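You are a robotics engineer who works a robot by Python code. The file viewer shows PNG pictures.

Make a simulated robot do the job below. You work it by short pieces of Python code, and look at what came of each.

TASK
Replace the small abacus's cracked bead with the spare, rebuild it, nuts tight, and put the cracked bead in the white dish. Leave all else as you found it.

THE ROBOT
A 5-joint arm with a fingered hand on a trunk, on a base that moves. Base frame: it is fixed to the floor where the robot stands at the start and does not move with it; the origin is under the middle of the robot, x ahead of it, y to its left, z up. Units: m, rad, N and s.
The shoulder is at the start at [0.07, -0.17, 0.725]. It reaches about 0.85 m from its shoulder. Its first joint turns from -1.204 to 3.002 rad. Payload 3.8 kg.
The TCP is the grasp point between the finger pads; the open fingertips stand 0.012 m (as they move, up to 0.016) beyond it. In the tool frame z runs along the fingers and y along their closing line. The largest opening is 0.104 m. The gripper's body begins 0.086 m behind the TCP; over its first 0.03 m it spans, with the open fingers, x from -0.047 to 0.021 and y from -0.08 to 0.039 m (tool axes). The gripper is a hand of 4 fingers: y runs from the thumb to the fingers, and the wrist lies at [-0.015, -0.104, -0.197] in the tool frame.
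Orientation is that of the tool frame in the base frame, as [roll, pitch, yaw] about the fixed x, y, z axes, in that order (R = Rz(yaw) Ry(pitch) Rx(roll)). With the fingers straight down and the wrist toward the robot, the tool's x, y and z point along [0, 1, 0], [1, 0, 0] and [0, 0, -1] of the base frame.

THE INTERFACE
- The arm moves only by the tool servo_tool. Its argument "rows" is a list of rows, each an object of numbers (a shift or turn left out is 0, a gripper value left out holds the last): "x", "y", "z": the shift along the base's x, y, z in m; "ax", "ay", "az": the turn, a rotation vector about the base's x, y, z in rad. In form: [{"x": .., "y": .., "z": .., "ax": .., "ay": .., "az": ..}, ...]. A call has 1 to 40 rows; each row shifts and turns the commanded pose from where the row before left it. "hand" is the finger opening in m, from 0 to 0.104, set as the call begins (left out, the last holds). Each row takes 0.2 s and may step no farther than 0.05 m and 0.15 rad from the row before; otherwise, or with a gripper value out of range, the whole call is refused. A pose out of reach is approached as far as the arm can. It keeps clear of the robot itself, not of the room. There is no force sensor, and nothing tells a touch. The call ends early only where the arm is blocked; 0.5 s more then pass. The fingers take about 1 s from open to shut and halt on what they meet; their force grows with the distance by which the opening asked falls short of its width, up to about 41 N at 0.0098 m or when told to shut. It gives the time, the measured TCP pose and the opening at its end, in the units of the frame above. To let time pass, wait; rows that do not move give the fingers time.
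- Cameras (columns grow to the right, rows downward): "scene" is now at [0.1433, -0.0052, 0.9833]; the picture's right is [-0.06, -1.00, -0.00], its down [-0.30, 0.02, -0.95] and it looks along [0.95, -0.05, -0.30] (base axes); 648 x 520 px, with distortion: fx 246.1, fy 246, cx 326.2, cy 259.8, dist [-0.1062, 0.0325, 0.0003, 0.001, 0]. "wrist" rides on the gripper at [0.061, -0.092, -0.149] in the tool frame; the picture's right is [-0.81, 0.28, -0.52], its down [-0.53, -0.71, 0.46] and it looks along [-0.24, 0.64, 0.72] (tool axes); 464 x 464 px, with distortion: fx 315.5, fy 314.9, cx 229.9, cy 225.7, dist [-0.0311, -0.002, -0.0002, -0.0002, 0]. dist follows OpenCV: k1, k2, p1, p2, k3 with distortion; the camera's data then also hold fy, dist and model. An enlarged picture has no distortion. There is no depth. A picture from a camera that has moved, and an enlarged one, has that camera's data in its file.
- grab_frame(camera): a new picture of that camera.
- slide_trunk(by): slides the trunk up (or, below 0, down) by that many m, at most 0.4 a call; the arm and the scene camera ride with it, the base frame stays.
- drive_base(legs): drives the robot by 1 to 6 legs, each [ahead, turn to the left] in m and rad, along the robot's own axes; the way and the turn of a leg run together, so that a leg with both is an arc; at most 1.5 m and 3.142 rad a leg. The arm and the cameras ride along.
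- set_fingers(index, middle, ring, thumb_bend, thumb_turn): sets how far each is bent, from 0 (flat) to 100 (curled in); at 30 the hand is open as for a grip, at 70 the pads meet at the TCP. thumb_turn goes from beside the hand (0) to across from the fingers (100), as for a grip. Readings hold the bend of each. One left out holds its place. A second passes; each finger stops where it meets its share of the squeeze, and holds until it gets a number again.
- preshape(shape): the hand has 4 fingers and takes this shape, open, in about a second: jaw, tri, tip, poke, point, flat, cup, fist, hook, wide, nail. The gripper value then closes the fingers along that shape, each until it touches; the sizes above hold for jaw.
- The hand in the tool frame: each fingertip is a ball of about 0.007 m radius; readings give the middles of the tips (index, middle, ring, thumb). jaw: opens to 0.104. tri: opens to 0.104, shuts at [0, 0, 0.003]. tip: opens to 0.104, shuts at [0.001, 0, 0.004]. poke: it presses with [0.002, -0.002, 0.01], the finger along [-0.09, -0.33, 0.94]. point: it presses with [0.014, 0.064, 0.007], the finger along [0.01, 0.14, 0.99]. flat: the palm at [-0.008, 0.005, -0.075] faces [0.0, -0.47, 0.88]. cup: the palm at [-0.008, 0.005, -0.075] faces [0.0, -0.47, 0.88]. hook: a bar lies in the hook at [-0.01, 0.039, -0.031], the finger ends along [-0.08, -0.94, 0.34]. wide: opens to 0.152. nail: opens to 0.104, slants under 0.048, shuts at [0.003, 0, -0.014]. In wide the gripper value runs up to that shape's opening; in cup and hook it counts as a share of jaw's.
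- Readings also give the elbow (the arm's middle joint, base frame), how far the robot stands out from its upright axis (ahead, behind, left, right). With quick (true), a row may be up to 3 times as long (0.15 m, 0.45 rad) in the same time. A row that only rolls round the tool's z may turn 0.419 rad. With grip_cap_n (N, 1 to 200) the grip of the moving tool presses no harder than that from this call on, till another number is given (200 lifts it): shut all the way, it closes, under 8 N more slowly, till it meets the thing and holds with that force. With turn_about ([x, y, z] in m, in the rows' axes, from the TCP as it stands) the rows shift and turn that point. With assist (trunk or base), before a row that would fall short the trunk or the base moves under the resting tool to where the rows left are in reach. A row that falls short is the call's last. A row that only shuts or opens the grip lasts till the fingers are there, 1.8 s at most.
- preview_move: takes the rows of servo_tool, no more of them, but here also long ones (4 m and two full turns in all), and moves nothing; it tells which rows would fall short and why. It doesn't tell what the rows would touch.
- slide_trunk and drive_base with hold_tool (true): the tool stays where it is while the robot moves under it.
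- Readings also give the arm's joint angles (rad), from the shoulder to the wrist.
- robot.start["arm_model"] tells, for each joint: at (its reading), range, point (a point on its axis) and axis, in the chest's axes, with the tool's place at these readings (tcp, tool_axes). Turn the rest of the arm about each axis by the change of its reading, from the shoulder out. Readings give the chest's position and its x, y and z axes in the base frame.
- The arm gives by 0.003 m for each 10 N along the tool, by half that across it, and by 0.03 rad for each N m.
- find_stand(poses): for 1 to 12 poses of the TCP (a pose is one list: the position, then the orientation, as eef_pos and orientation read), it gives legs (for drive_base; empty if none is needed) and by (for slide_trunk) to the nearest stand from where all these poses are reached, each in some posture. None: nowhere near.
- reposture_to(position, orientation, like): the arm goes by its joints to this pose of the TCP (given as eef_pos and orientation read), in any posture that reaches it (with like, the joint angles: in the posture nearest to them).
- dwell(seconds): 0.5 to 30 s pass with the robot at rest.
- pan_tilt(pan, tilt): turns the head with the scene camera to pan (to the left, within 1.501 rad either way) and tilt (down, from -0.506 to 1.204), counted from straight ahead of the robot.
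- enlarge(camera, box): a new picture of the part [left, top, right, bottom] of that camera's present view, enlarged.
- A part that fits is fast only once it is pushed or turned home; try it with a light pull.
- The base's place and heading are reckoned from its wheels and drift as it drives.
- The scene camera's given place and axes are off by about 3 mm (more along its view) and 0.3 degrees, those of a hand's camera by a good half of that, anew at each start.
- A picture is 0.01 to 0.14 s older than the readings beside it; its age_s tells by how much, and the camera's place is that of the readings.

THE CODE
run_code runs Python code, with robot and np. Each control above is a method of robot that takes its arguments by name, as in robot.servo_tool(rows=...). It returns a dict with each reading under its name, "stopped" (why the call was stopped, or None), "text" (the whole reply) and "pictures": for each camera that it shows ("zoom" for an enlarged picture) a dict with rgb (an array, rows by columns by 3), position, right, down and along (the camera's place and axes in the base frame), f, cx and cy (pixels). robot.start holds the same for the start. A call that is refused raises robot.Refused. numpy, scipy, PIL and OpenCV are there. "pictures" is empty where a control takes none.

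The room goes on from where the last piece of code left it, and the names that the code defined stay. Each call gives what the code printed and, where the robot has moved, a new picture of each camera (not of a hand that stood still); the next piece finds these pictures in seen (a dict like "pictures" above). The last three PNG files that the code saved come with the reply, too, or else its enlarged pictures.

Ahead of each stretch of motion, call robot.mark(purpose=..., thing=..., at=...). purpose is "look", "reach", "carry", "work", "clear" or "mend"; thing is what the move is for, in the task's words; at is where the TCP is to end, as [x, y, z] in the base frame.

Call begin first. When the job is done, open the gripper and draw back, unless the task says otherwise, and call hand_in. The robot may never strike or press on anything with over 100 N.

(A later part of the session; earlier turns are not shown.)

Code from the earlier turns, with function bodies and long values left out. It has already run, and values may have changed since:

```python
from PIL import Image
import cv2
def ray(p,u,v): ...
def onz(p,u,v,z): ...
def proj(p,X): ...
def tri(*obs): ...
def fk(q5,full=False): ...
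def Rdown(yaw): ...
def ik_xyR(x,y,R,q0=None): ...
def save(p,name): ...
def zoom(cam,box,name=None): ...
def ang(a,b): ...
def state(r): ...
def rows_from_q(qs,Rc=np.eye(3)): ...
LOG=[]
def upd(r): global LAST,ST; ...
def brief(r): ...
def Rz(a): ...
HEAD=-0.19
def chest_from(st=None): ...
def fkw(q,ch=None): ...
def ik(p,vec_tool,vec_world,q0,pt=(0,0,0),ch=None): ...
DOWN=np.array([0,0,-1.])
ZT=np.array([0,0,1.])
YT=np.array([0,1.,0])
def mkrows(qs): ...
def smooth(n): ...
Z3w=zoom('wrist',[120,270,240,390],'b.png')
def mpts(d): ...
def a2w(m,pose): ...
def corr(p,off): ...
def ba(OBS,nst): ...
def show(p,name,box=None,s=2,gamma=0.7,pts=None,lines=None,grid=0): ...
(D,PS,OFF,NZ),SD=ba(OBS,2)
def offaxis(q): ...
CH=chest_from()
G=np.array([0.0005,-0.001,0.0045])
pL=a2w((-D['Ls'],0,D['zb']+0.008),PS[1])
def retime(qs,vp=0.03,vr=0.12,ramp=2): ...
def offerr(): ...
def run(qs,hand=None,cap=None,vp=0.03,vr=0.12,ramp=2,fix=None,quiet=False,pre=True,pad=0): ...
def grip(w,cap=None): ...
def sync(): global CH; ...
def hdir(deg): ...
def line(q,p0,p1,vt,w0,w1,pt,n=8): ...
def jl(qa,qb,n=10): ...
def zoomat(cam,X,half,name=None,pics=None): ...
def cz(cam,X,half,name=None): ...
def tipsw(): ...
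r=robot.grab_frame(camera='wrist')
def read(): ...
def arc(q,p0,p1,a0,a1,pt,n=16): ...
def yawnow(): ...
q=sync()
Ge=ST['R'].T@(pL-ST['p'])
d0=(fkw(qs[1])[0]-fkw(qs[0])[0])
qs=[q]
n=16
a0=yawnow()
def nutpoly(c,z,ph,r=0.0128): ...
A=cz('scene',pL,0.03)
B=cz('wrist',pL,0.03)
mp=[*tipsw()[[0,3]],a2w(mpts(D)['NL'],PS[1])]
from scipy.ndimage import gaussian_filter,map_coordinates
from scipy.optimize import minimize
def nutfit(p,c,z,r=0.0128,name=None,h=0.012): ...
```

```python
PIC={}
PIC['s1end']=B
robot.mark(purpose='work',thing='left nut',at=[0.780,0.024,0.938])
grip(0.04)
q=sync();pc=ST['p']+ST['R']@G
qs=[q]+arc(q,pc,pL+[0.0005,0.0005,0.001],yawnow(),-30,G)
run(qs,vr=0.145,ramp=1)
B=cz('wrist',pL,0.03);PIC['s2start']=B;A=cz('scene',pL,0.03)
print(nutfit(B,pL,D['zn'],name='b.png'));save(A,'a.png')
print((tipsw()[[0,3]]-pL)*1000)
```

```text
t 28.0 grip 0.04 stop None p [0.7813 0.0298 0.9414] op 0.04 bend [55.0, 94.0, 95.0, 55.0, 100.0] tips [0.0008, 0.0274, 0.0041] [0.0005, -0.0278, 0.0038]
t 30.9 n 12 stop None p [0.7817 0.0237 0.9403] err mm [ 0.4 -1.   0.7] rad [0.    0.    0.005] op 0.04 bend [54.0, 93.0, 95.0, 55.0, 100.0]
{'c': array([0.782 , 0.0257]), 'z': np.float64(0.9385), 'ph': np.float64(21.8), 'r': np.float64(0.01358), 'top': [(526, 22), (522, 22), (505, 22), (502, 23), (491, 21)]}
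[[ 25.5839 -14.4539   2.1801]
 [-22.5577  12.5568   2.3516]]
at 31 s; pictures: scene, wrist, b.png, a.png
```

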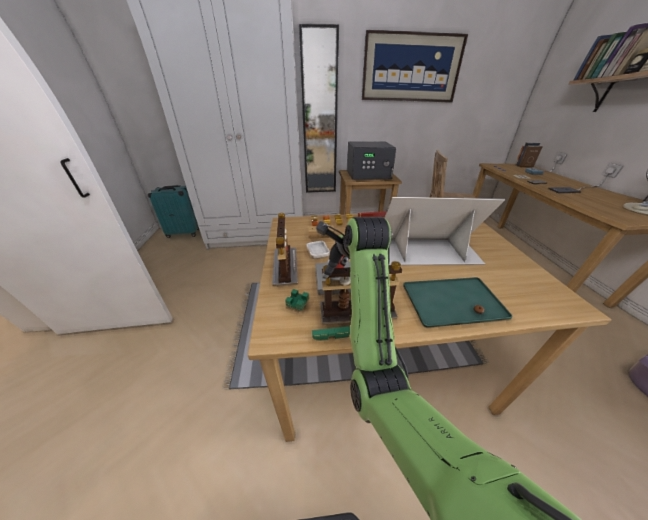

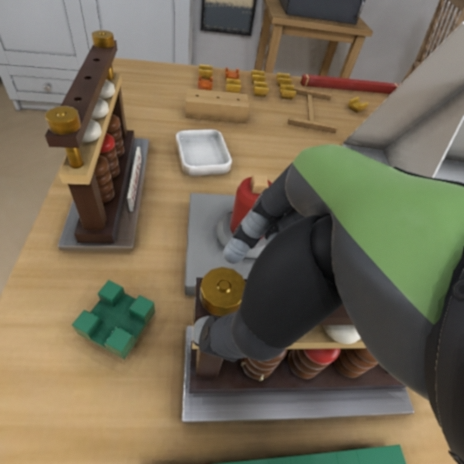

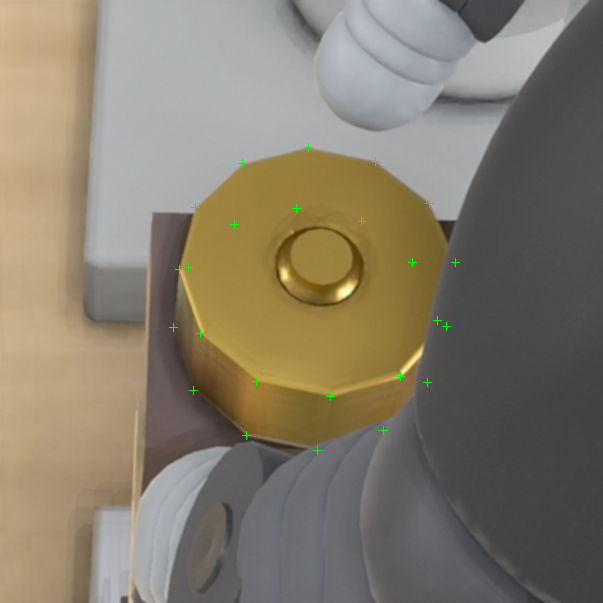

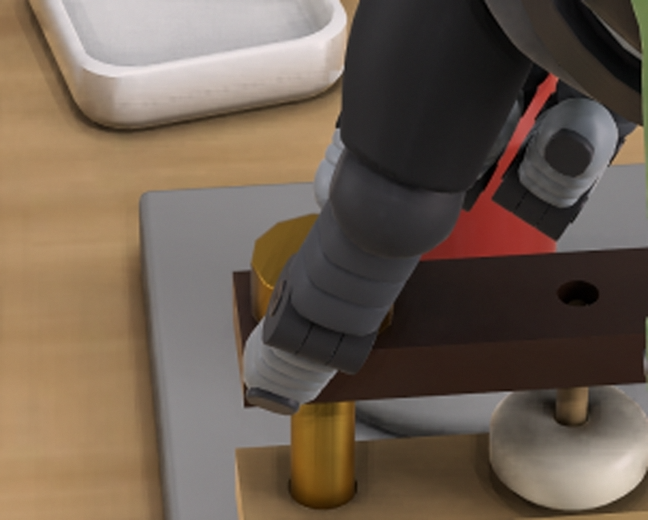

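```python
GN=np.array([0.0012,-0.001,0.0042])
def stroke(p0,p1,a1,cap=12,vr=0.13):
    grip(0,cap=cap)
    q=sync();Ge=ST['R'].T@(np.array(p0)-ST['p']);a0=yawnow();qs=[q]
    for s in np.linspace(0,1,17)[1:]:
        qq,e=ik(np.array(p0)*(1-s)+np.array(p1)*s,YT,hdir(a0+(a1-a0)*s),qs[-1],Ge*(1-s)+GN*s);assert e<3e-4;qs.append(qq)
    return run(qs,vr=vr,ramp=1)
def back(p1,a1,w=0.04):
    grip(w);q=sync();pc=ST['p']+ST['R']@GN
    return run([q]+arc(q,pc,p1,yawnow(),a1,GN),vr=0.145,ramp=1)
up=np.array([0,0,1e-3])
robot.mark(purpose='work',thing='left nut',at=[0.782,0.028,0.941])
stroke(pL+1*up,pL+1.7*up,38)
B=cz('wrist',pL,0.03);PIC['s2end']=B
print(nutfit(B,pL,D['zn']+0.001,name='b.png'));show(PIC['s1end'],'a.png',s=1.3)
print((tipsw()[[0,3]]-pL)*1000)
```

```text
t 32.6 grip 0 stop None p [0.7817 0.0238 0.94  ] op 0.0211 bend [62.0, 96.0, 98.0, 61.0, 100.0] tips [0.0004, 0.0157, 0.0038] [-0.0004, -0.0206, 0.0033]
t 35.7 n 13 stop None p [0.7799 0.0261 0.9398] err mm [-1.5 -1.9 -0.9] rad [0.002 0.004 0.002] op 0.0195 bend [63.0, 100.0, 100.0, 61.0, 100.0]
{'c': array([0.7797, 0.0264]), 'z': np.float64(0.9403), 'ph': np.float64(13.5), 'r': np.float64(0.01303), 'top': [(343, 14), (339, 13), (339, 15), (338, 13), (336, 11)]}
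[[ 11.1027   6.7843   1.4397]
 [-16.9439 -11.5744   2.1033]]
at 36 s; pictures: scene, wrist, b.png, a.png
```

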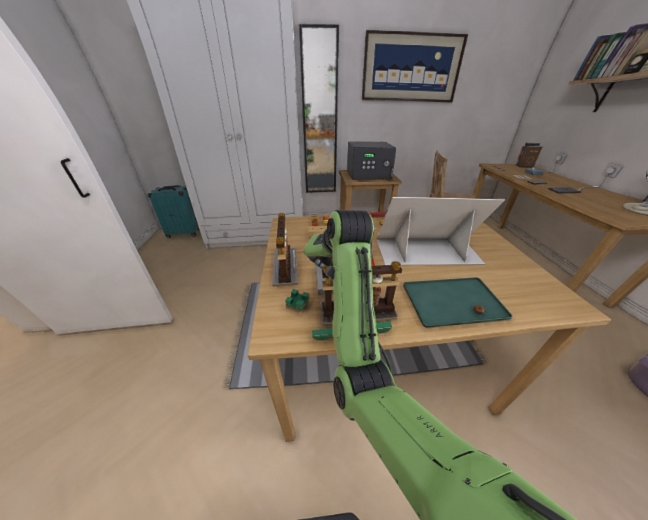

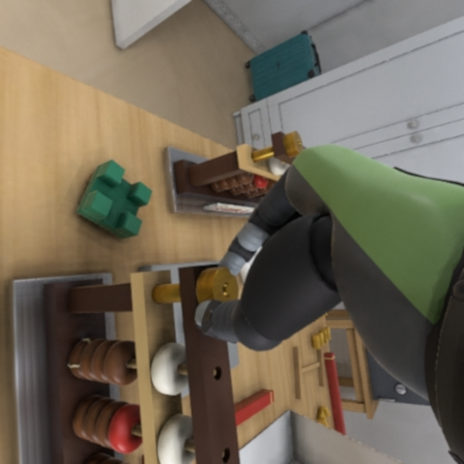

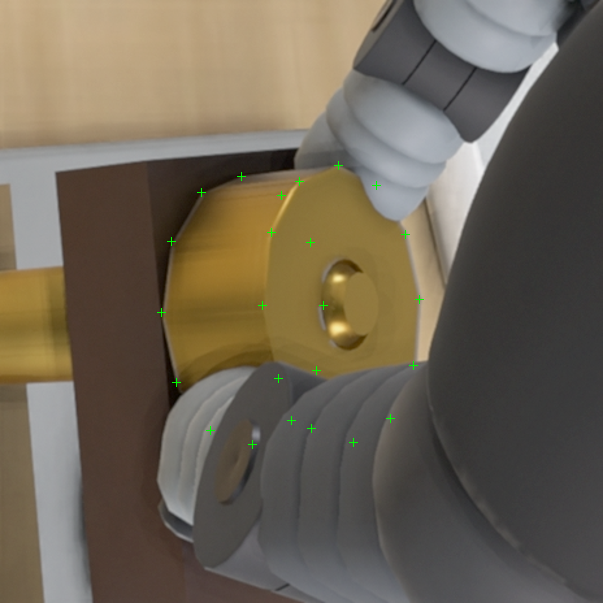

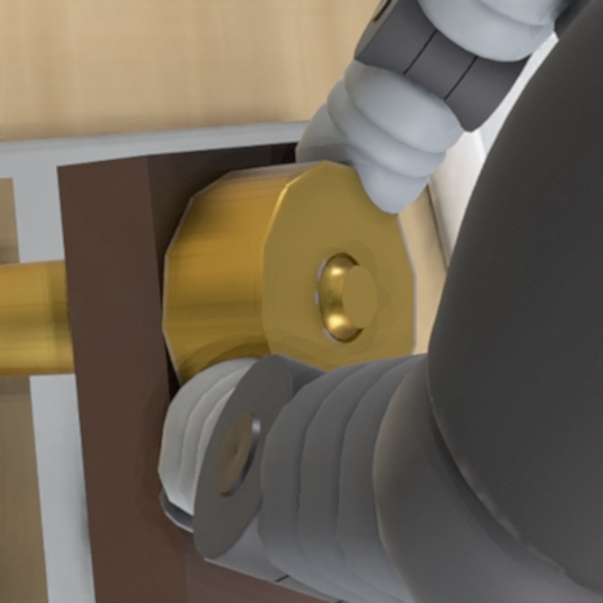

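```python
FK_='fingertips at the last pose, as now bent (base frame)'
def cmdpos():
    def tp(w,d): return np.array(robot.preview_move(rows=[dict(x=d,y=d,z=d,ax=w[0],ay=w[1],az=w[2])])[FK_])-d
    ds=(0,0.00025,0.0005,0.00075);a=np.pi-1e-6
    m0=np.mean([tp((0,0,0),d) for d in ds],0);mz=np.mean([tp((0,0,a),d) for d in ds],0);mx=np.mean([tp((a,0,0),d) for d in ds],0)
    return np.r_[((m0+mz)/2).mean(0)[:2],((m0+mx)/2).mean(0)[2]]
import time;t0=time.time()
print(cmdpos(),ST['p'],time.time()-t0)
print(offerr())
```

```text
[0.7812 0.0277 0.9396] [0.7799 0.0261 0.9398] 4.792007684707642
(-0.004296874999999999, array([ 0.7644, -0.0194,  0.6444]), [0.055859375, 0.047265625000000006])
at 36 s; pictures: scene, wrist
```

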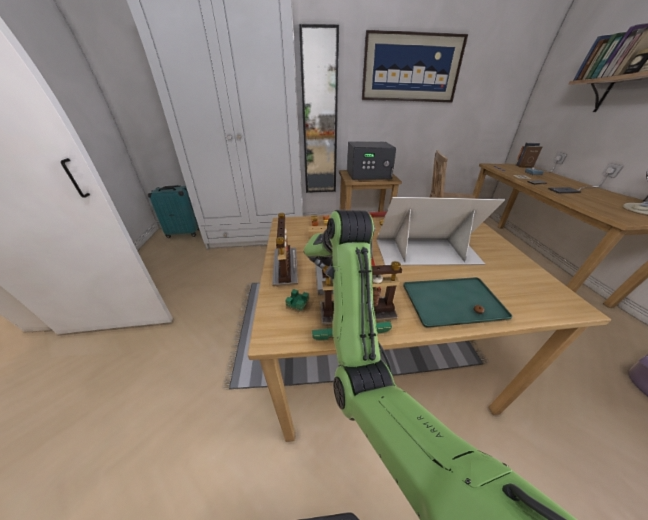

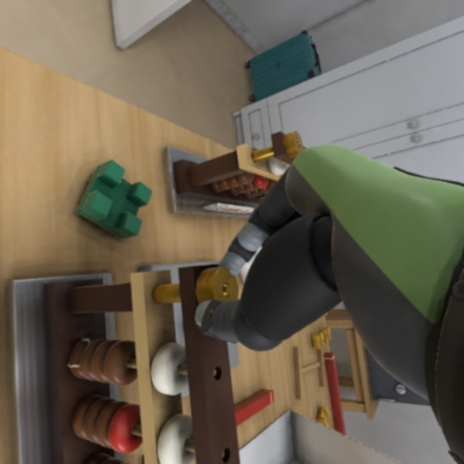

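```python
def resync(fixo=True):
    global QC,CH,FIX
    QC=ST['q'].copy();c=cmdpos();CH=c-Rz(HEAD)@fk(QC)[:3,3];FIX=None
    if fixo:
        e,n,o=offerr()
        if abs(e)>0.003: FIX=-e*n
    print('resync cmd-read mm',((c-ST['p'])*1000).round(1),'CH',CH,'fix',FIX)
def go(qs,**kw):
    global QC,FIX
    qs=[QC]+list(qs);r=run(qs,fix=FIX,**kw);QC=np.array(qs[-1]);FIX=None;return r
def cpt(g): P,R=fkw(QC);return P+R@np.array(g)
def cyaw(): y=fkw(QC)[1][:,1];return np.degrees(np.arctan2(y[1],y[0]))
def stroke(p1,a1,cap=12,vr=0.13,quiet=False):
    r=upd(robot.servo_tool(rows=[{}],hand=0,grip_cap_n=cap));o=r['opening']
    r=go(arc(QC,cpt(GN),p1,cyaw(),a1,GN),vr=vr,ramp=1,quiet=quiet);return o,r['opening']
def back(p1,a1,w=0.037,quiet=False):
    return go(arc(QC,cpt(GN),p1,cyaw(),a1,GN),vr=0.145,ramp=1,hand=w,pad=3,quiet=quiet)
resync()
robot.mark(purpose='work',thing='left nut',at=[0.782,0.028,0.942])
h=1.2
for k in (3,4):
    back(pL+h*up,-33)
    h+=0.55
    print(stroke(pL+h*up,41,cap=18))
    B=cz('wrist',pL,0.03);PIC[f's{k}end']=B
    print(nutfit(B,pL,D['zn']+h*1e-3,name='ab'[k-3]+'.png'))
```

```text
resync cmd-read mm [ 1.3  1.6 -0.2] CH [0.1493 0.2153 1.1032] fix [ 0.0033 -0.0001  0.0028]
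t 40.0 n 15 stop None p [0.7803 0.0227 0.9396] err mm [-0.  -0.9  0.5] rad [-0.003 -0.006  0.007] op 0.0372 bend [55.0, 93.0, 95.0, 56.0, 100.0]
t 44.7 n 14 stop None p [0.7802 0.0291 0.9404] err mm [-1.   0.9 -0.3] rad [ 0.004  0.003 -0.001] op 0.0194 bend [63.0, 100.0, 100.0, 62.0, 100.0]
(0.0213, 0.0194)
{'c': array([0.7816, 0.0262]), 'z': np.float64(0.9421), 'ph': np.float64(23.1), 'r': np.float64(0.01283), 'top': [(367, 23), (365, 23), (360, 26), (360, 19), (360, 19)]}
t 49.4 n 16 stop None p [0.7805 0.0235 0.94  ] err mm [ 0.2 -0.1  0.4] rad [ 0.002 -0.003  0.002] op 0.039 bend [56.0, 93.0, 95.0, 54.0, 100.0]
t 54.7 n 14 stop None p [0.7809 0.0281 0.9407] err mm [-0.3 -0.1 -0.6] rad [ 0.003 -0.002  0.006] op 0.0198 bend [64.0, 100.0, 100.0, 61.0, 100.0]
(0.0206, 0.0198)
{'c': array([0.7798, 0.0261]), 'z': np.float64(0.9404), 'ph': np.float64(2.7), 'r': np.float64(0.01326), 'top': [(380, 3), (378, 3), (377, 3), (337, 10), (320, 19)]}
at 55 s; pictures: scene, wrist, a.png, b.png
```

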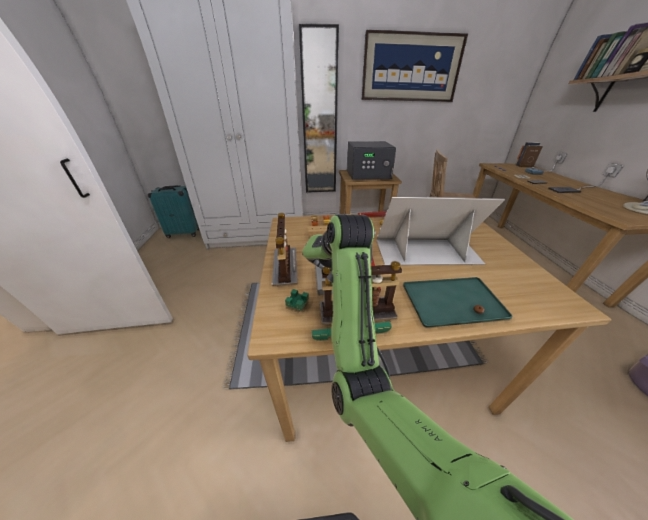

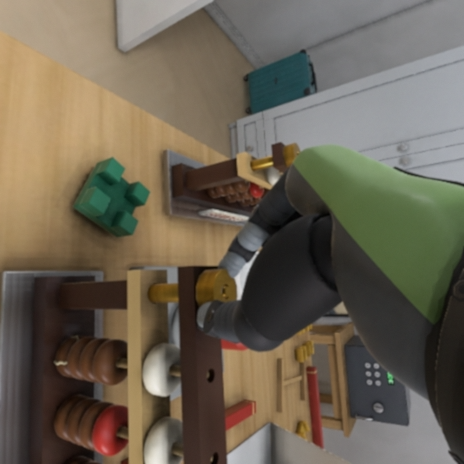

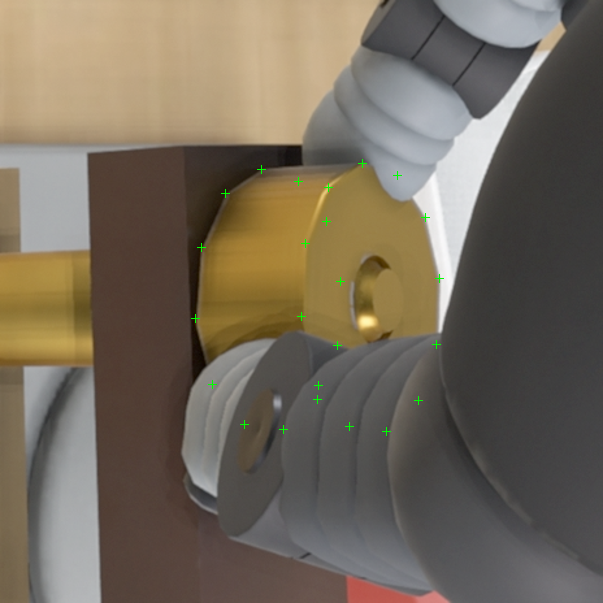

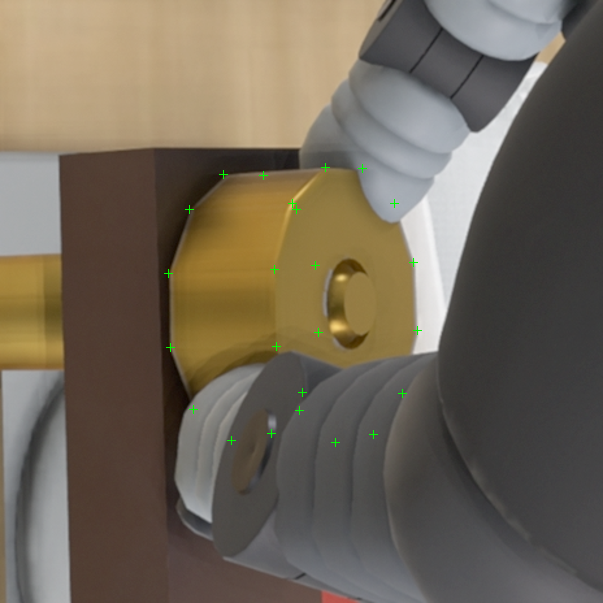

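```python
def gap(p,u0,verbose=False):
    zs=np.arange(D['zb0']-0.004,D['zb']+0.022,0.00005);out=[]
    for du in (-0.001,0,0.001):
        X=np.array([a2w((u0+du,-0.0126,z),PS[1]) for z in zs]);U=proj(p,X);im=p['rgb'].astype(float)
        c=np.stack([map_coordinates(im[...,k],[U[:,1],U[:,0]],order=1) for k in range(3)],1)
        g=(c[:,1]-c[:,2]);dark=g<28
        i0=np.searchsorted(zs,D['zb0']+0.006)
        if not dark[i0]: out.append(np.nan);continue
        a=i0
        while a>0 and dark[a]: a-=1
        b=i0
        while b<len(zs)-1 and dark[b]: b+=1
        out.append((zs[b]-zs[a]-(D['zb']-D['zb0']))*1000)
    return round(float(np.nanmedian(out)),2)
print([gap(PIC[f's{k}end'],-D['Ls']) for k in (1,2,3,4)])
def montage(ps,name,size=300,cols=4):
    ims=[cv2.resize(p['rgb'] if isinstance(p,dict) else p,(size,size),interpolation=cv2.INTER_AREA) for p in ps]
    while len(ims)%cols: ims.append(np.zeros_like(ims[0]))
    Image.fromarray(np.vstack([np.hstack(ims[i:i+cols]) for i in range(0,len(ims),cols)])).save(name)
g=gap(PIC['s4end'],-D['Ls']);k=4;ms=[]
robot.mark(purpose='work',thing='left nut',at=[0.782,0.028,0.943])
for i in range(4):
    k+=1
    back(pL+(g-0.6)*up,-33,quiet=True)
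    o=stroke(pL+(g+1.6)*up,41,cap=18,quiet=True)
    B=cz('wrist',pL,0.03);PIC[f's{k}end']=B;ms.append(B)
    g2=gap(B,-D['Ls']);print(k,o,'gap',g2,'phase',nutfit(B,pL,D['zn']+g2*1e-3)['ph'])
    if not (g2-g<1.0) or min(o)<0.016: break
    g=g2
montage(ms,'a.png')
```

```text
[0.76, 1.11, 1.61, 2.01]
5 (0.0247, 0.0202) gap 2.01 phase 4.7
6 (0.0202, 0.0178) gap 1.81 phase 15.3
7 (0.022, 0.0192) gap 2.41 phase 22.7
8 (0.0217, 0.0224) gap 2.81 phase 4.6
at 91 s; pictures: scene, wrist, a.png
```

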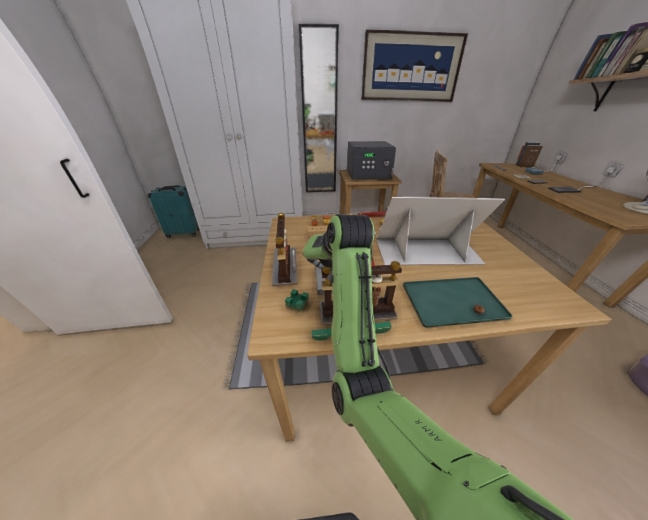

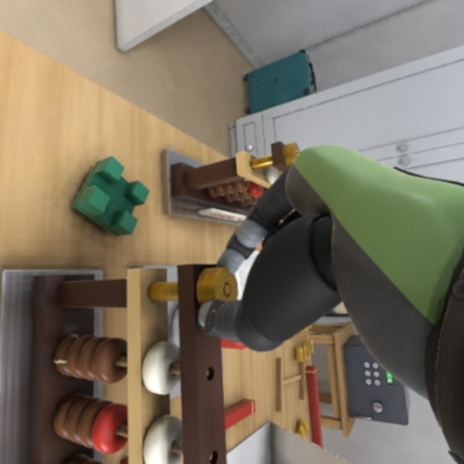

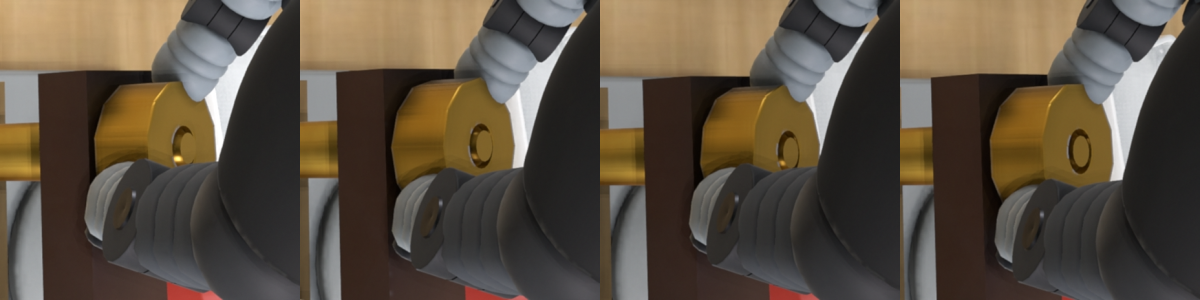

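```python
cr=[]
for k in range(1,9):
    p=PIC[f's{k}end'];im=(255*(p['rgb']/255.)**0.7).astype(np.uint8);cr.append(im[120:330,40:350])
Image.fromarray(cv2.resize(np.vstack([np.hstack(cr[:4]),np.hstack(cr[4:])]),None,fx=1.3,fy=1.3,interpolation=cv2.INTER_CUBIC)).save('a.png')
for L in LOG[-12:]: print(L['t'],L['p'],L['op'],L['bend'],L['tips'][0],L['tips'][3])
```

```text
59.2 [0.7799 0.0234 0.94  ] 0.0394 [56.0, 93.0, 95.0, 54.0, 100.0] [-0.0004, 0.0251, 0.0037] [-0.0005, -0.0268, 0.0033]
60.5 [0.78   0.023  0.9397] 0.0247 [61.0, 94.0, 96.0, 61.0, 100.0] [-0.0002, 0.0182, 0.0038] [0.0017, -0.0182, 0.0032]
63.7 [0.7804 0.029  0.9417] 0.0202 [64.0, 100.0, 100.0, 62.0, 100.0] [-0.0007, 0.0146, 0.0033] [0.0018, -0.0177, 0.0028]
68.2 [0.7798 0.0238 0.9406] 0.0379 [55.0, 93.0, 95.0, 55.0, 100.0] [-0.0002, 0.0251, 0.0037] [0.0001, -0.0263, 0.0022]
69.5 [0.7799 0.0235 0.9402] 0.0202 [62.0, 94.0, 96.0, 61.0, 100.0] [-0.0002, 0.0163, 0.0036] [-0.0005, -0.0177, 0.0023]
72.7 [0.7814 0.028  0.9417] 0.0178 [64.0, 100.0, 100.0, 61.0, 100.0] [0.0002, 0.0143, 0.0045] [0.0014, -0.0198, 0.0027]
77.2 [0.7807 0.0225 0.9388] 0.037 [55.0, 93.0, 95.0, 56.0, 100.0] [-0.0002, 0.0247, 0.0044] [0.0013, -0.0263, 0.0021]
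78.7 [0.7804 0.0244 0.9399] 0.022 [62.0, 97.0, 99.0, 63.0, 100.0] [0.0019, 0.0171, 0.0037] [0.0019, -0.0165, 0.0038]
81.9 [0.7797 0.0294 0.9411] 0.0192 [63.0, 100.0, 100.0, 62.0, 100.0] [0.0, 0.0159, 0.0025] [0.0019, -0.0165, 0.0038]
86.4 [0.7793 0.0242 0.9397] 0.0396 [55.0, 93.0, 95.0, 55.0, 100.0] [0.0005, 0.0251, 0.0044] [-0.0006, -0.0274, 0.0036]
88.3 [0.7795 0.0245 0.9395] 0.0217 [62.0, 97.0, 99.0, 62.0, 100.0] [0.0004, 0.0166, 0.0041] [-0.0002, -0.0168, 0.002]
91.5 [0.7799 0.0266 0.9415] 0.0224 [64.0, 100.0, 100.0, 61.0, 100.0] [0.0022, 0.0145, 0.0029] [-0.0005, -0.0198, 0.0036]
at 91 s; pictures: a.png
```

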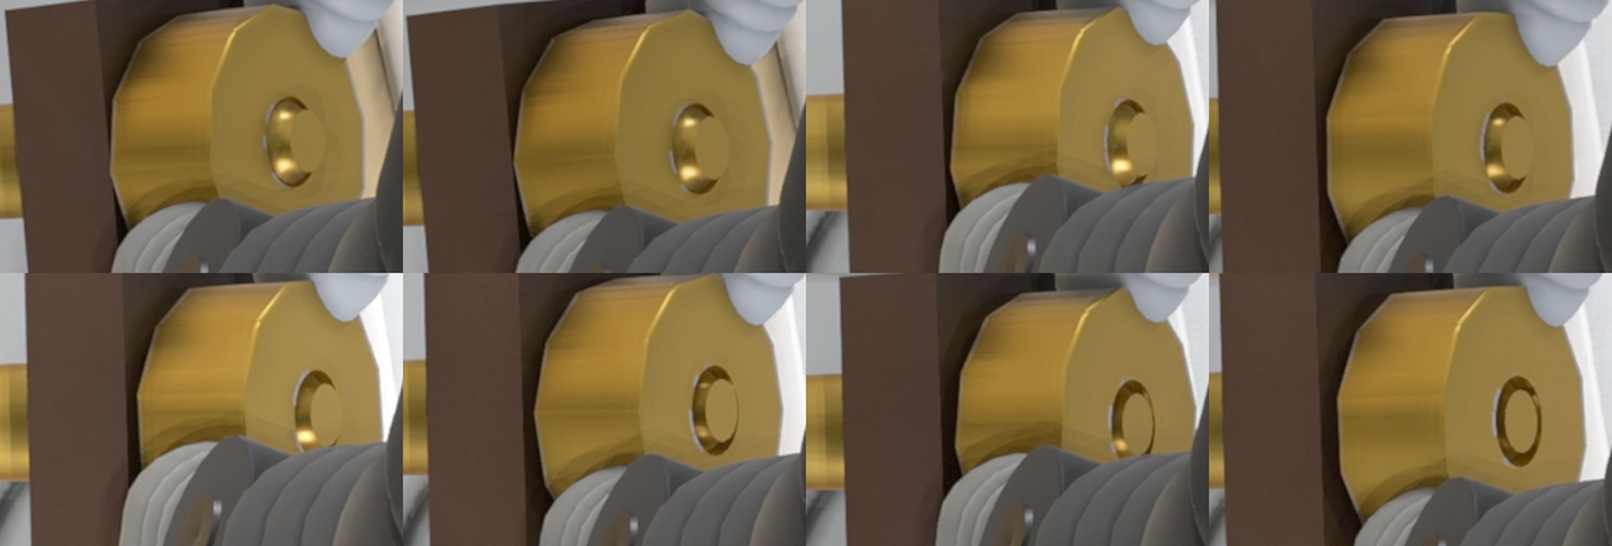

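```python
def unscrew(p,u0,h,g,n,a0,a1,tag,k):
    ms=[];free=False
    for i in range(n):
        k+=1
        back(p+(h-1.0)*up,a0,quiet=True)
        o=stroke(p+(h+1.5)*up,a1,cap=18,quiet=True);h+=0.29
        B=cz('wrist',p+h*up,0.03);PIC[f'{tag}{k}end']=B;ms.append(B)
        g2=gap(B,u0);print(k,o,'h',round(h,2),'gap',g2,'phase',nutfit(B,p,D['zn']+h*1e-3)['ph'],'t',LAST['time'])
        if not (g2-g<1.1) or min(o)<0.015: free=True;break
        g=g2
    montage(ms,'a.png');return h,g,k,free
robot.mark(purpose='work',thing='left nut',at=[0.782,0.028,0.944])
h,g,k,free=unscrew(pL,-D['Ls'],2.2,2.8,4,-33,41,'s',8);print(free)
```

```text
9 (0.0231, 0.0171) h 2.49 gap 20.31 phase 1.5 t 100.7
True
at 101 s; pictures: scene, wrist, a.png
```

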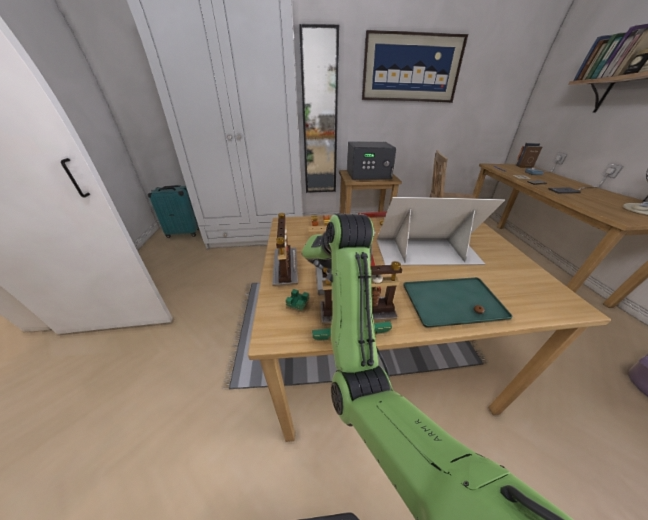

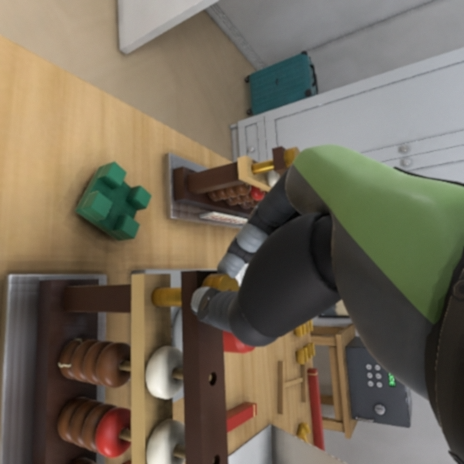

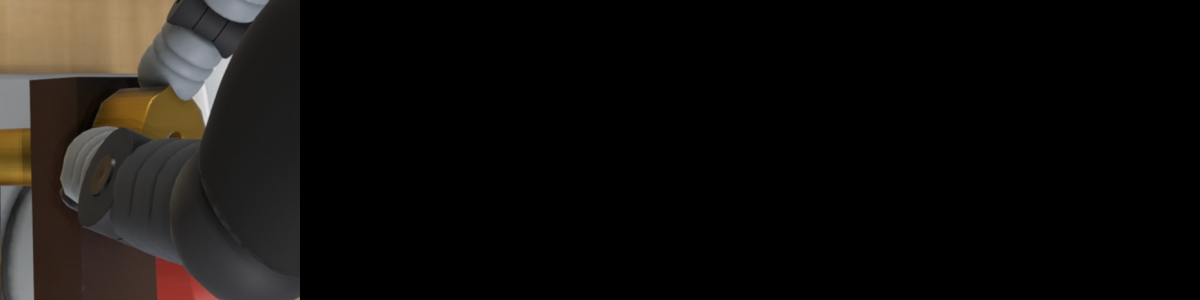

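```python
for L in LOG[-3:]: print(L['t'],L['p'],L['op'],L['bend'],L['tips'][0],L['tips'][3], L['R'].T@(pL+2.3*up-L['p']))
B=PIC['s9end'];show(B,'a.png',s=1.5,pts=proj(B,[*tipsw()[[0,3]],a2w(mpts(D)['NL'],PS[1])+2.5*up]))
print(fkw(QC)[0])
```

```text
95.8 [0.7793 0.0229 0.9388] 0.0372 [55.0, 93.0, 95.0, 55.0, 100.0] [0.0001, 0.0254, 0.0033] [-0.0001, -0.027, 0.0031] [ 0.0029 -0.0005  0.0036]
97.3 [0.7779 0.0213 0.937 ] 0.0231 [62.0, 96.0, 99.0, 61.0, 100.0] [0.0087, 0.0169, 0.0062] [-0.0016, -0.0161, 0.0025] [ 0.0056 -0.0002  0.003 ]
100.7 [0.7798 0.032  0.9427] 0.0171 [65.0, 100.0, 100.0, 63.0, 98.0] [0.0006, 0.0142, 0.0042] [0.007, -0.0138, 0.0018] [-0.0014 -0.0025  0.0073]
[0.7812 0.0282 0.9427]
at 101 s; pictures: a.png
```

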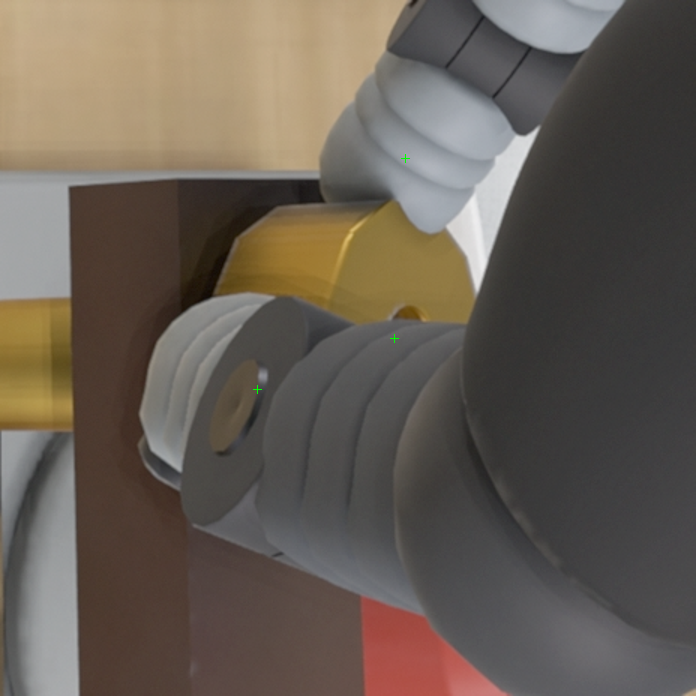

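```python
def unscrew(p,u0,h,g,n,a0,a1,tag,k,cap=9):
    ms=[];free=False
    for i in range(n):
        k+=1;hh=max(h-2.0,-0.5)
        back(p+hh*up,a0,quiet=True)
        o=stroke(p+(hh+2.0)*up,a1,cap=cap,quiet=True);h+=0.29
        B=cz('wrist',p+h*up,0.03);PIC[f'{tag}{k}end']=B;ms.append(B)
        g2=gap(B,u0);print(k,o,'h',round(h,2),'gap',g2,'phase',nutfit(B,p,D['zn']+h*1e-3)['ph'],'t',LAST['time'],'tipx',[(L['tips'][0][0],L['tips'][3][0]) for L in LOG[-2:]])
        if not (g2-g<1.1) or min(o)<0.015: free=True;break
        g=g2
    montage(ms,'a.png',size=350);return h,g,k,free
robot.mark(purpose='work',thing='left nut',at=[0.782,0.028,0.943])
h,g,k,free=unscrew(pL,-D['Ls'],2.45,3.0,3,-33,41,'s',9);print(free)
```

```text
10 (0.0199, 0.0176) h 2.74 gap 2.56 phase 10.3 t 109.9 tipx [(-0.0001, -0.0001), (0.0003, 0.0006)]
11 (0.0247, 0.0222) h 3.03 gap 2.71 phase 17.1 t 119.2 tipx [(-0.0001, 0.0001), (0.0011, 0.0001)]
12 (0.0229, 0.021) h 3.32 gap 2.81 phase 12.3 t 128.2 tipx [(0.0, -0.0002), (-0.0001, -0.0009)]
False
at 128 s; pictures: scene, wrist, a.png
```

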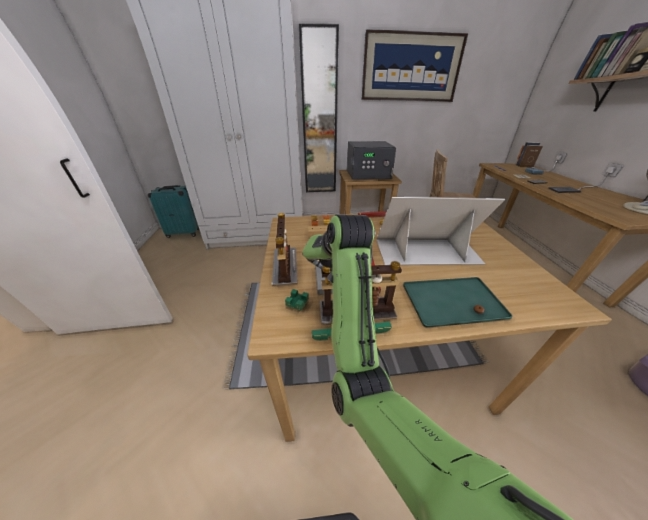

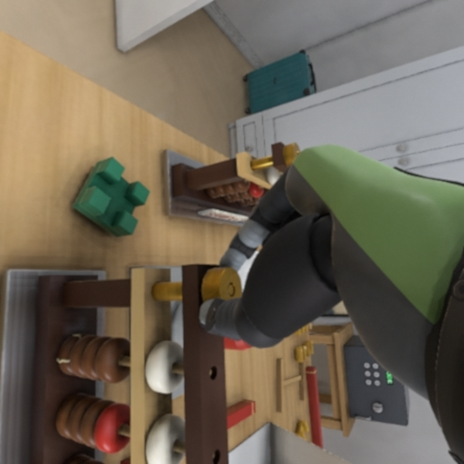

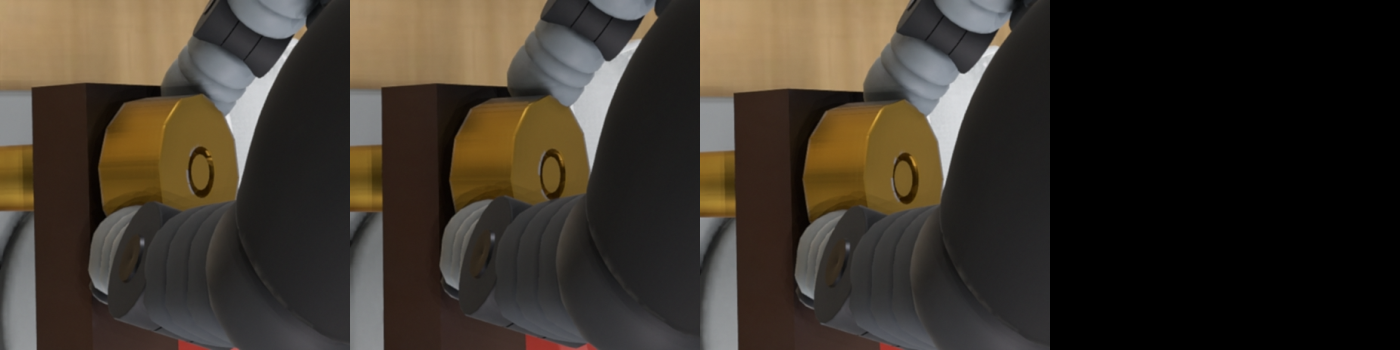

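```python
p0=cpt(GN)
robot.mark(purpose='work',thing='left nut',at=list(map(float,fkw(QC)[0]+5*up)))
go(line(QC,p0,p0+5*up,YT,hdir(41),hdir(41),GN,4),vp=0.002,ramp=0)
B=cz('wrist',pL+4*up,0.03);PIC['pull1']=B;print(gap(B,-D['Ls']));show(B,'a.png',s=1.3)
```

```text
t 129.2 n 3 stop None p [0.7797 0.0269 0.943 ] err mm [-1.5 -1.3 -4. ] rad [-0.002  0.001  0.009] op 0.0211 bend [62.0, 100.0, 100.0, 63.0, 100.0]
2.76
at 129 s; pictures: scene, wrist, a.png
```

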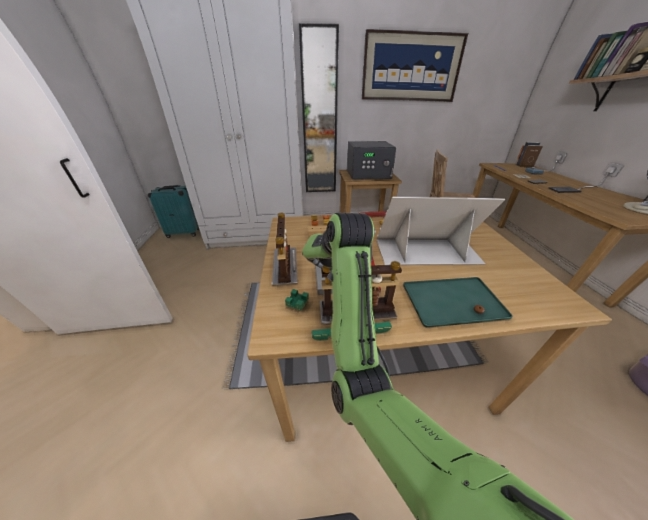

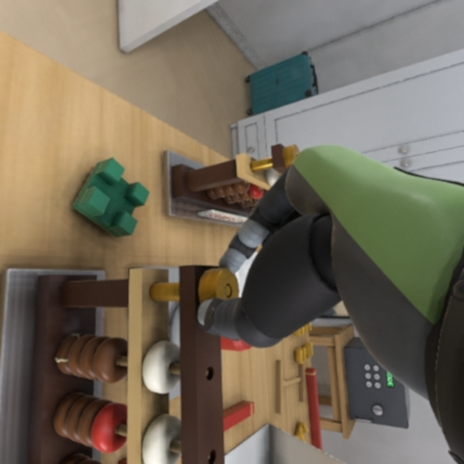

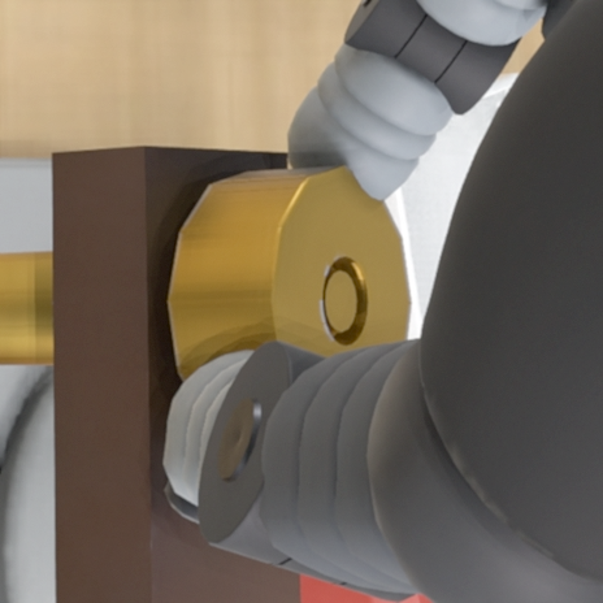

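```python
robot.mark(purpose='reach',thing='left nut',at=[0.781,0.027,0.940])
p0=cpt(GN)
qs=line(QC,p0,p0-5*up,YT,hdir(41),hdir(41),GN,2)
go(qs,vp=0.005,ramp=0,hand=0.037)
back(pL+1.0*up,4)
B=cz('wrist',pL+3*up,0.03);PIC['neutral']=B;show(B,'a.png',s=1.3,pts=proj(B,[*tipsw()[[0,3]],a2w(mpts(D)['NL'],PS[1])+2.5*up]))
A=cz('scene',pL+3*up,0.03);show(A,'b.png',s=1.2)
```

```text
t 130.6 n 1 stop None p [0.7797 0.0285 0.9417] err mm [-1.5  0.3 -0.3] rad [-0.    -0.003  0.008] op 0.0375 bend [56.0, 93.0, 96.0, 57.0, 100.0]
t 133.1 n 10 stop None p [0.781  0.0261 0.9386] err mm [-1.2  0.5 -1.3] rad [-0.001 -0.007  0.004] op 0.0375 bend [56.0, 93.0, 95.0, 57.0, 100.0]
at 133 s; pictures: scene, wrist, a.png, b.png
```

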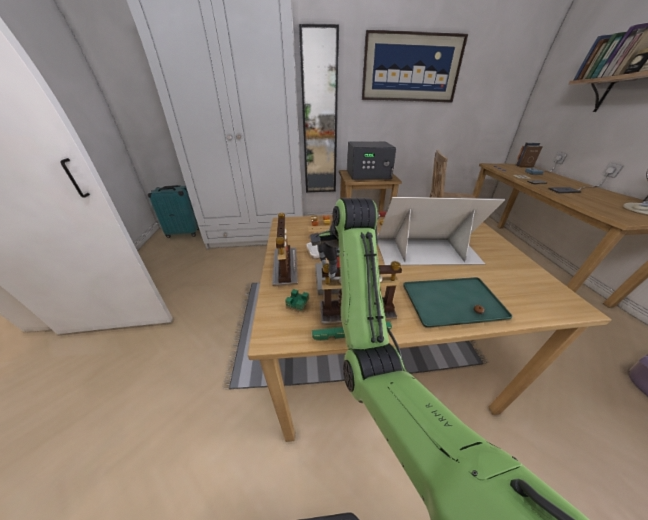

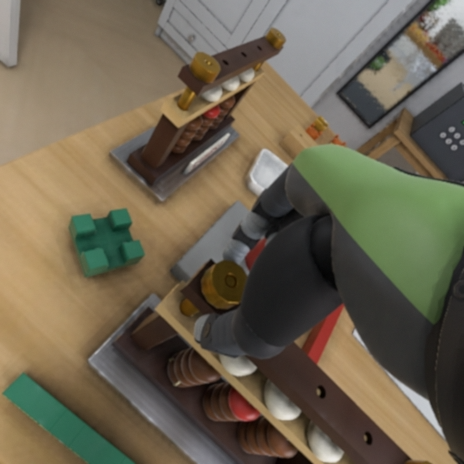

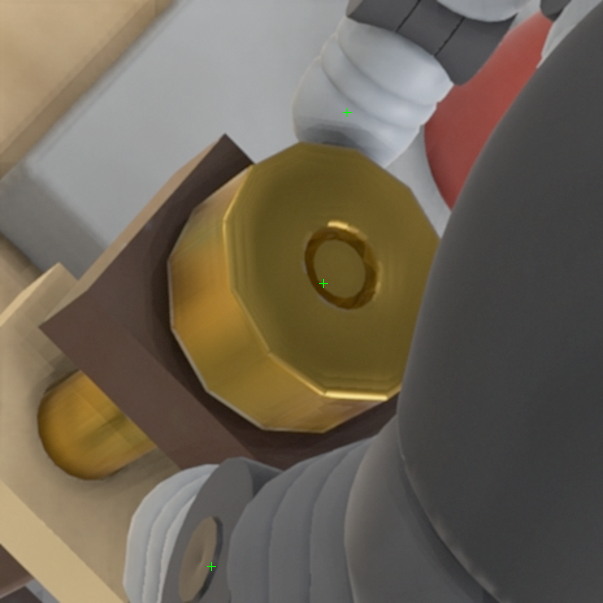

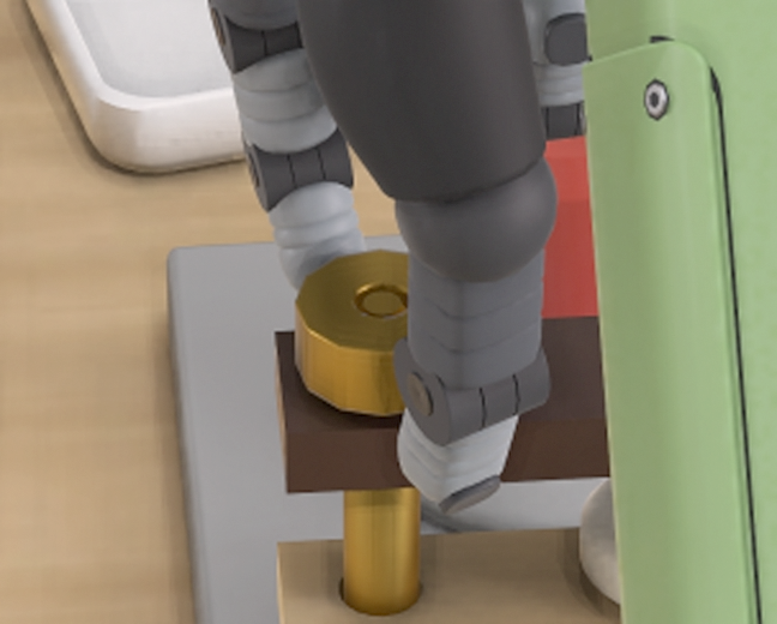

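```python
robot.mark(purpose='carry',thing='left nut',at=list(map(float,fkw(QC)[0]+6*up)))
grip(0,cap=6)
p0=cpt(GN)
go(line(QC,p0,p0+6*up,YT,hdir(4),hdir(4),GN,4),vp=0.002,ramp=0)
B=cz('wrist',pL+6*up,0.03);show(B,'a.png',s=1.3)
A=cz('scene',pL+3*up,0.03);show(A,'b.png',s=1.2)
```

```text
t 134.6 grip 0 stop None p [0.7818 0.0252 0.9394] op 0.0171 bend [59.0, 96.0, 98.0, 63.0, 100.0] tips [-0.0003, 0.0183, 0.0054] [-0.0002, -0.0171, 0.0035]
t 135.6 n 3 stop None p [0.7822 0.025  0.941 ] err mm [-0.  -0.6 -5. ] rad [ 0.001 -0.004  0.003] op 0.0161 bend [59.0, 100.0, 100.0, 63.0, 100.0]
at 136 s; pictures: scene, wrist, a.png, b.png
```

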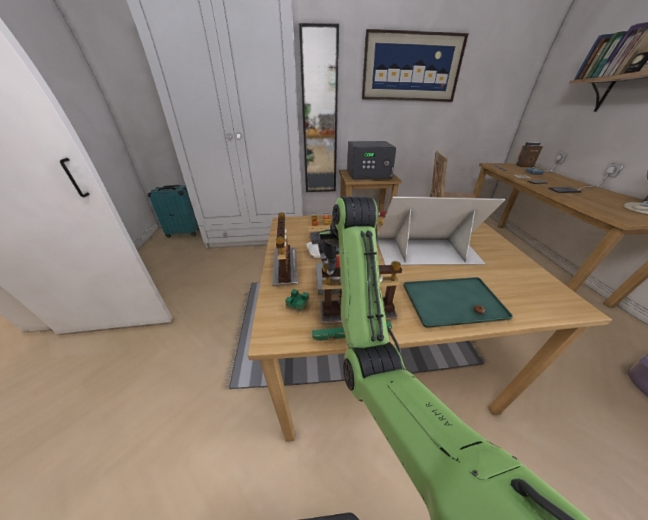

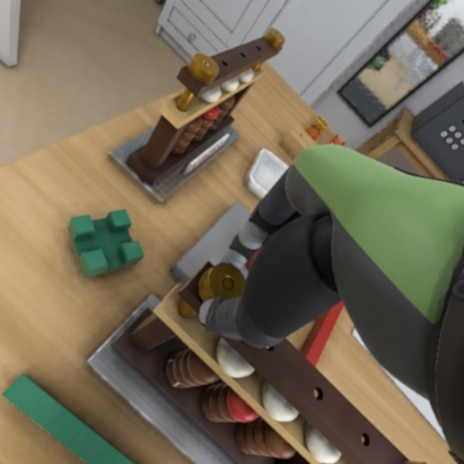

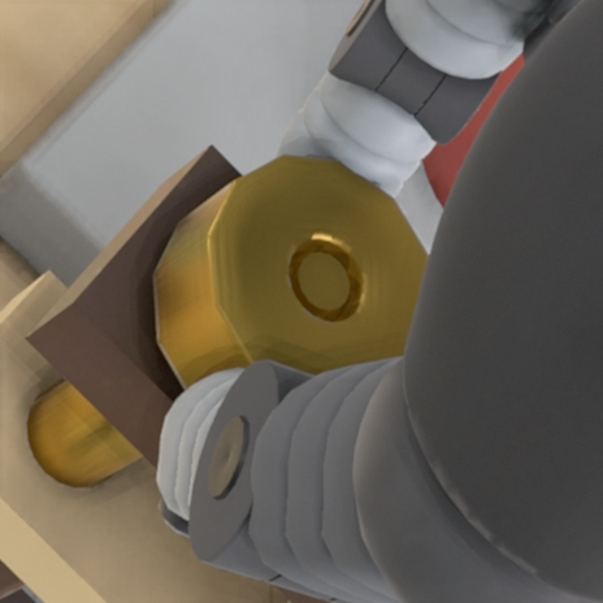

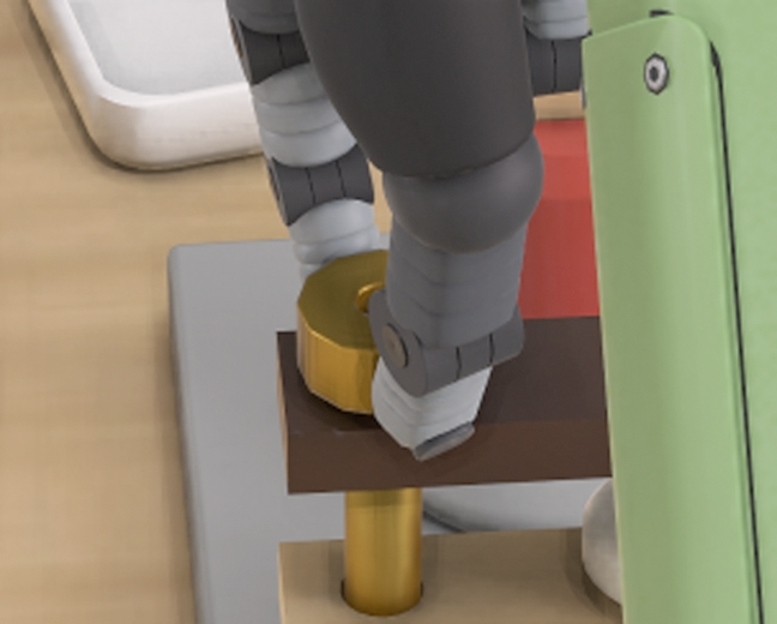

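```python
robot.mark(purpose='work',thing='left nut',at=[0.76,0.025,0.948])
grip(0.05)
TI=np.array([0.0003,LAST['fingertips'][0][1],0.0036]);print(TI)
def dial_path(q,c,ztop,a0,turns,r=0.0095,rise=0.00125,n=10):
    out=[];N=int(round(abs(turns)*n))
    for i in range(1,N+1):
        t=i/N*turns;q,e=ik(np.r_[c[:2]+r*hdir(a0+360*t)[:2],ztop+rise*t],ZT,DOWN,q,TI);assert e<3e-4;out.append(q)
    return out
def goraw(qs,hand=None,**kw):
    global QC,FIX
    rows=mkrows([QC]+list(qs))
    if FIX is not None:
        for k_,a in zip(['ax','ay','az'],FIX): rows[0][k_]+=float(a)
    t=robot.preview_move(rows=rows)['text']
    if not t.startswith('every'): raise Exception(t)
    if hand is not None: kw['hand']=hand
    r=upd(robot.servo_tool(rows=rows,**kw));QC=np.array(qs[-1]);FIX=None
    print('t',r['time'],'n',len(rows),'stop',r['stopped'],'p',ST['p'],'err',((ST['p']-fkw(QC)[0])*1000).round(1),'bend',r['bend'],'tip',r['fingertips'][0])
    if r['stopped']: raise Exception(r['text'])
    return r
ztop=D['zn']+0.0025
t0=cpt(TI);a0=4
s=np.r_[pL[:2]+0.0085*hdir(a0)[:2],ztop+0.004]
qs=line(QC,t0,np.r_[t0[:2],ztop+0.014],ZT,DOWN,DOWN,TI,3);qs+=line(qs[-1],np.r_[t0[:2],ztop+0.014],s+[0,0,0.010],ZT,DOWN,DOWN,TI,3);qs+=line(qs[-1],s+[0,0,0.010],s,ZT,DOWN,DOWN,TI,3)
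go(qs,vp=0.008,ramp=1)
B=cz('wrist',pL+6*up,0.03);show(B,'a.png',s=1.3,pts=proj(B,[*tipsw()[[0]],a2w(mpts(D)['NL'],PS[1])+2.5*up]));print(nutfit(B,pL,ztop),LAST['fingertips'])
A=cz('scene',pL+3*up,0.03);show(A,'b.png',s=1.2);PIC['dial0']=(A,B)
```

```text
t 137.3 grip 0.05 stop None p [0.7806 0.0249 0.9458] op 0.0505 bend [50.0, 93.0, 95.0, 51.0, 100.0] tips [-0.0003, 0.033, 0.0046] [-0.0006, -0.0326, 0.0028]
[0.0003 0.033  0.0036]
t 139.3 n 8 stop None p [0.7558 0.0243 0.9541] err mm [-0.9 -0.5  5.1] rad [ 0.    -0.022  0.001] op 0.0509 bend [50.0, 93.0, 95.0, 51.0, 100.0]
{'c': array([0.782 , 0.0262]), 'z': np.float64(0.9433), 'ph': np.float64(16.7), 'r': np.float64(0.0133), 'top': [(537, 17), (536, 17), (535, 16), (526, 15), (524, 16)]} [[0.0002, 0.0311, 0.0041], [-0.0085, -0.0024, -0.0468], [-0.0252, -0.0074, -0.0558], [-0.0006, -0.0326, 0.0028]]
at 139 s; pictures: scene, wrist, a.png, b.png
```

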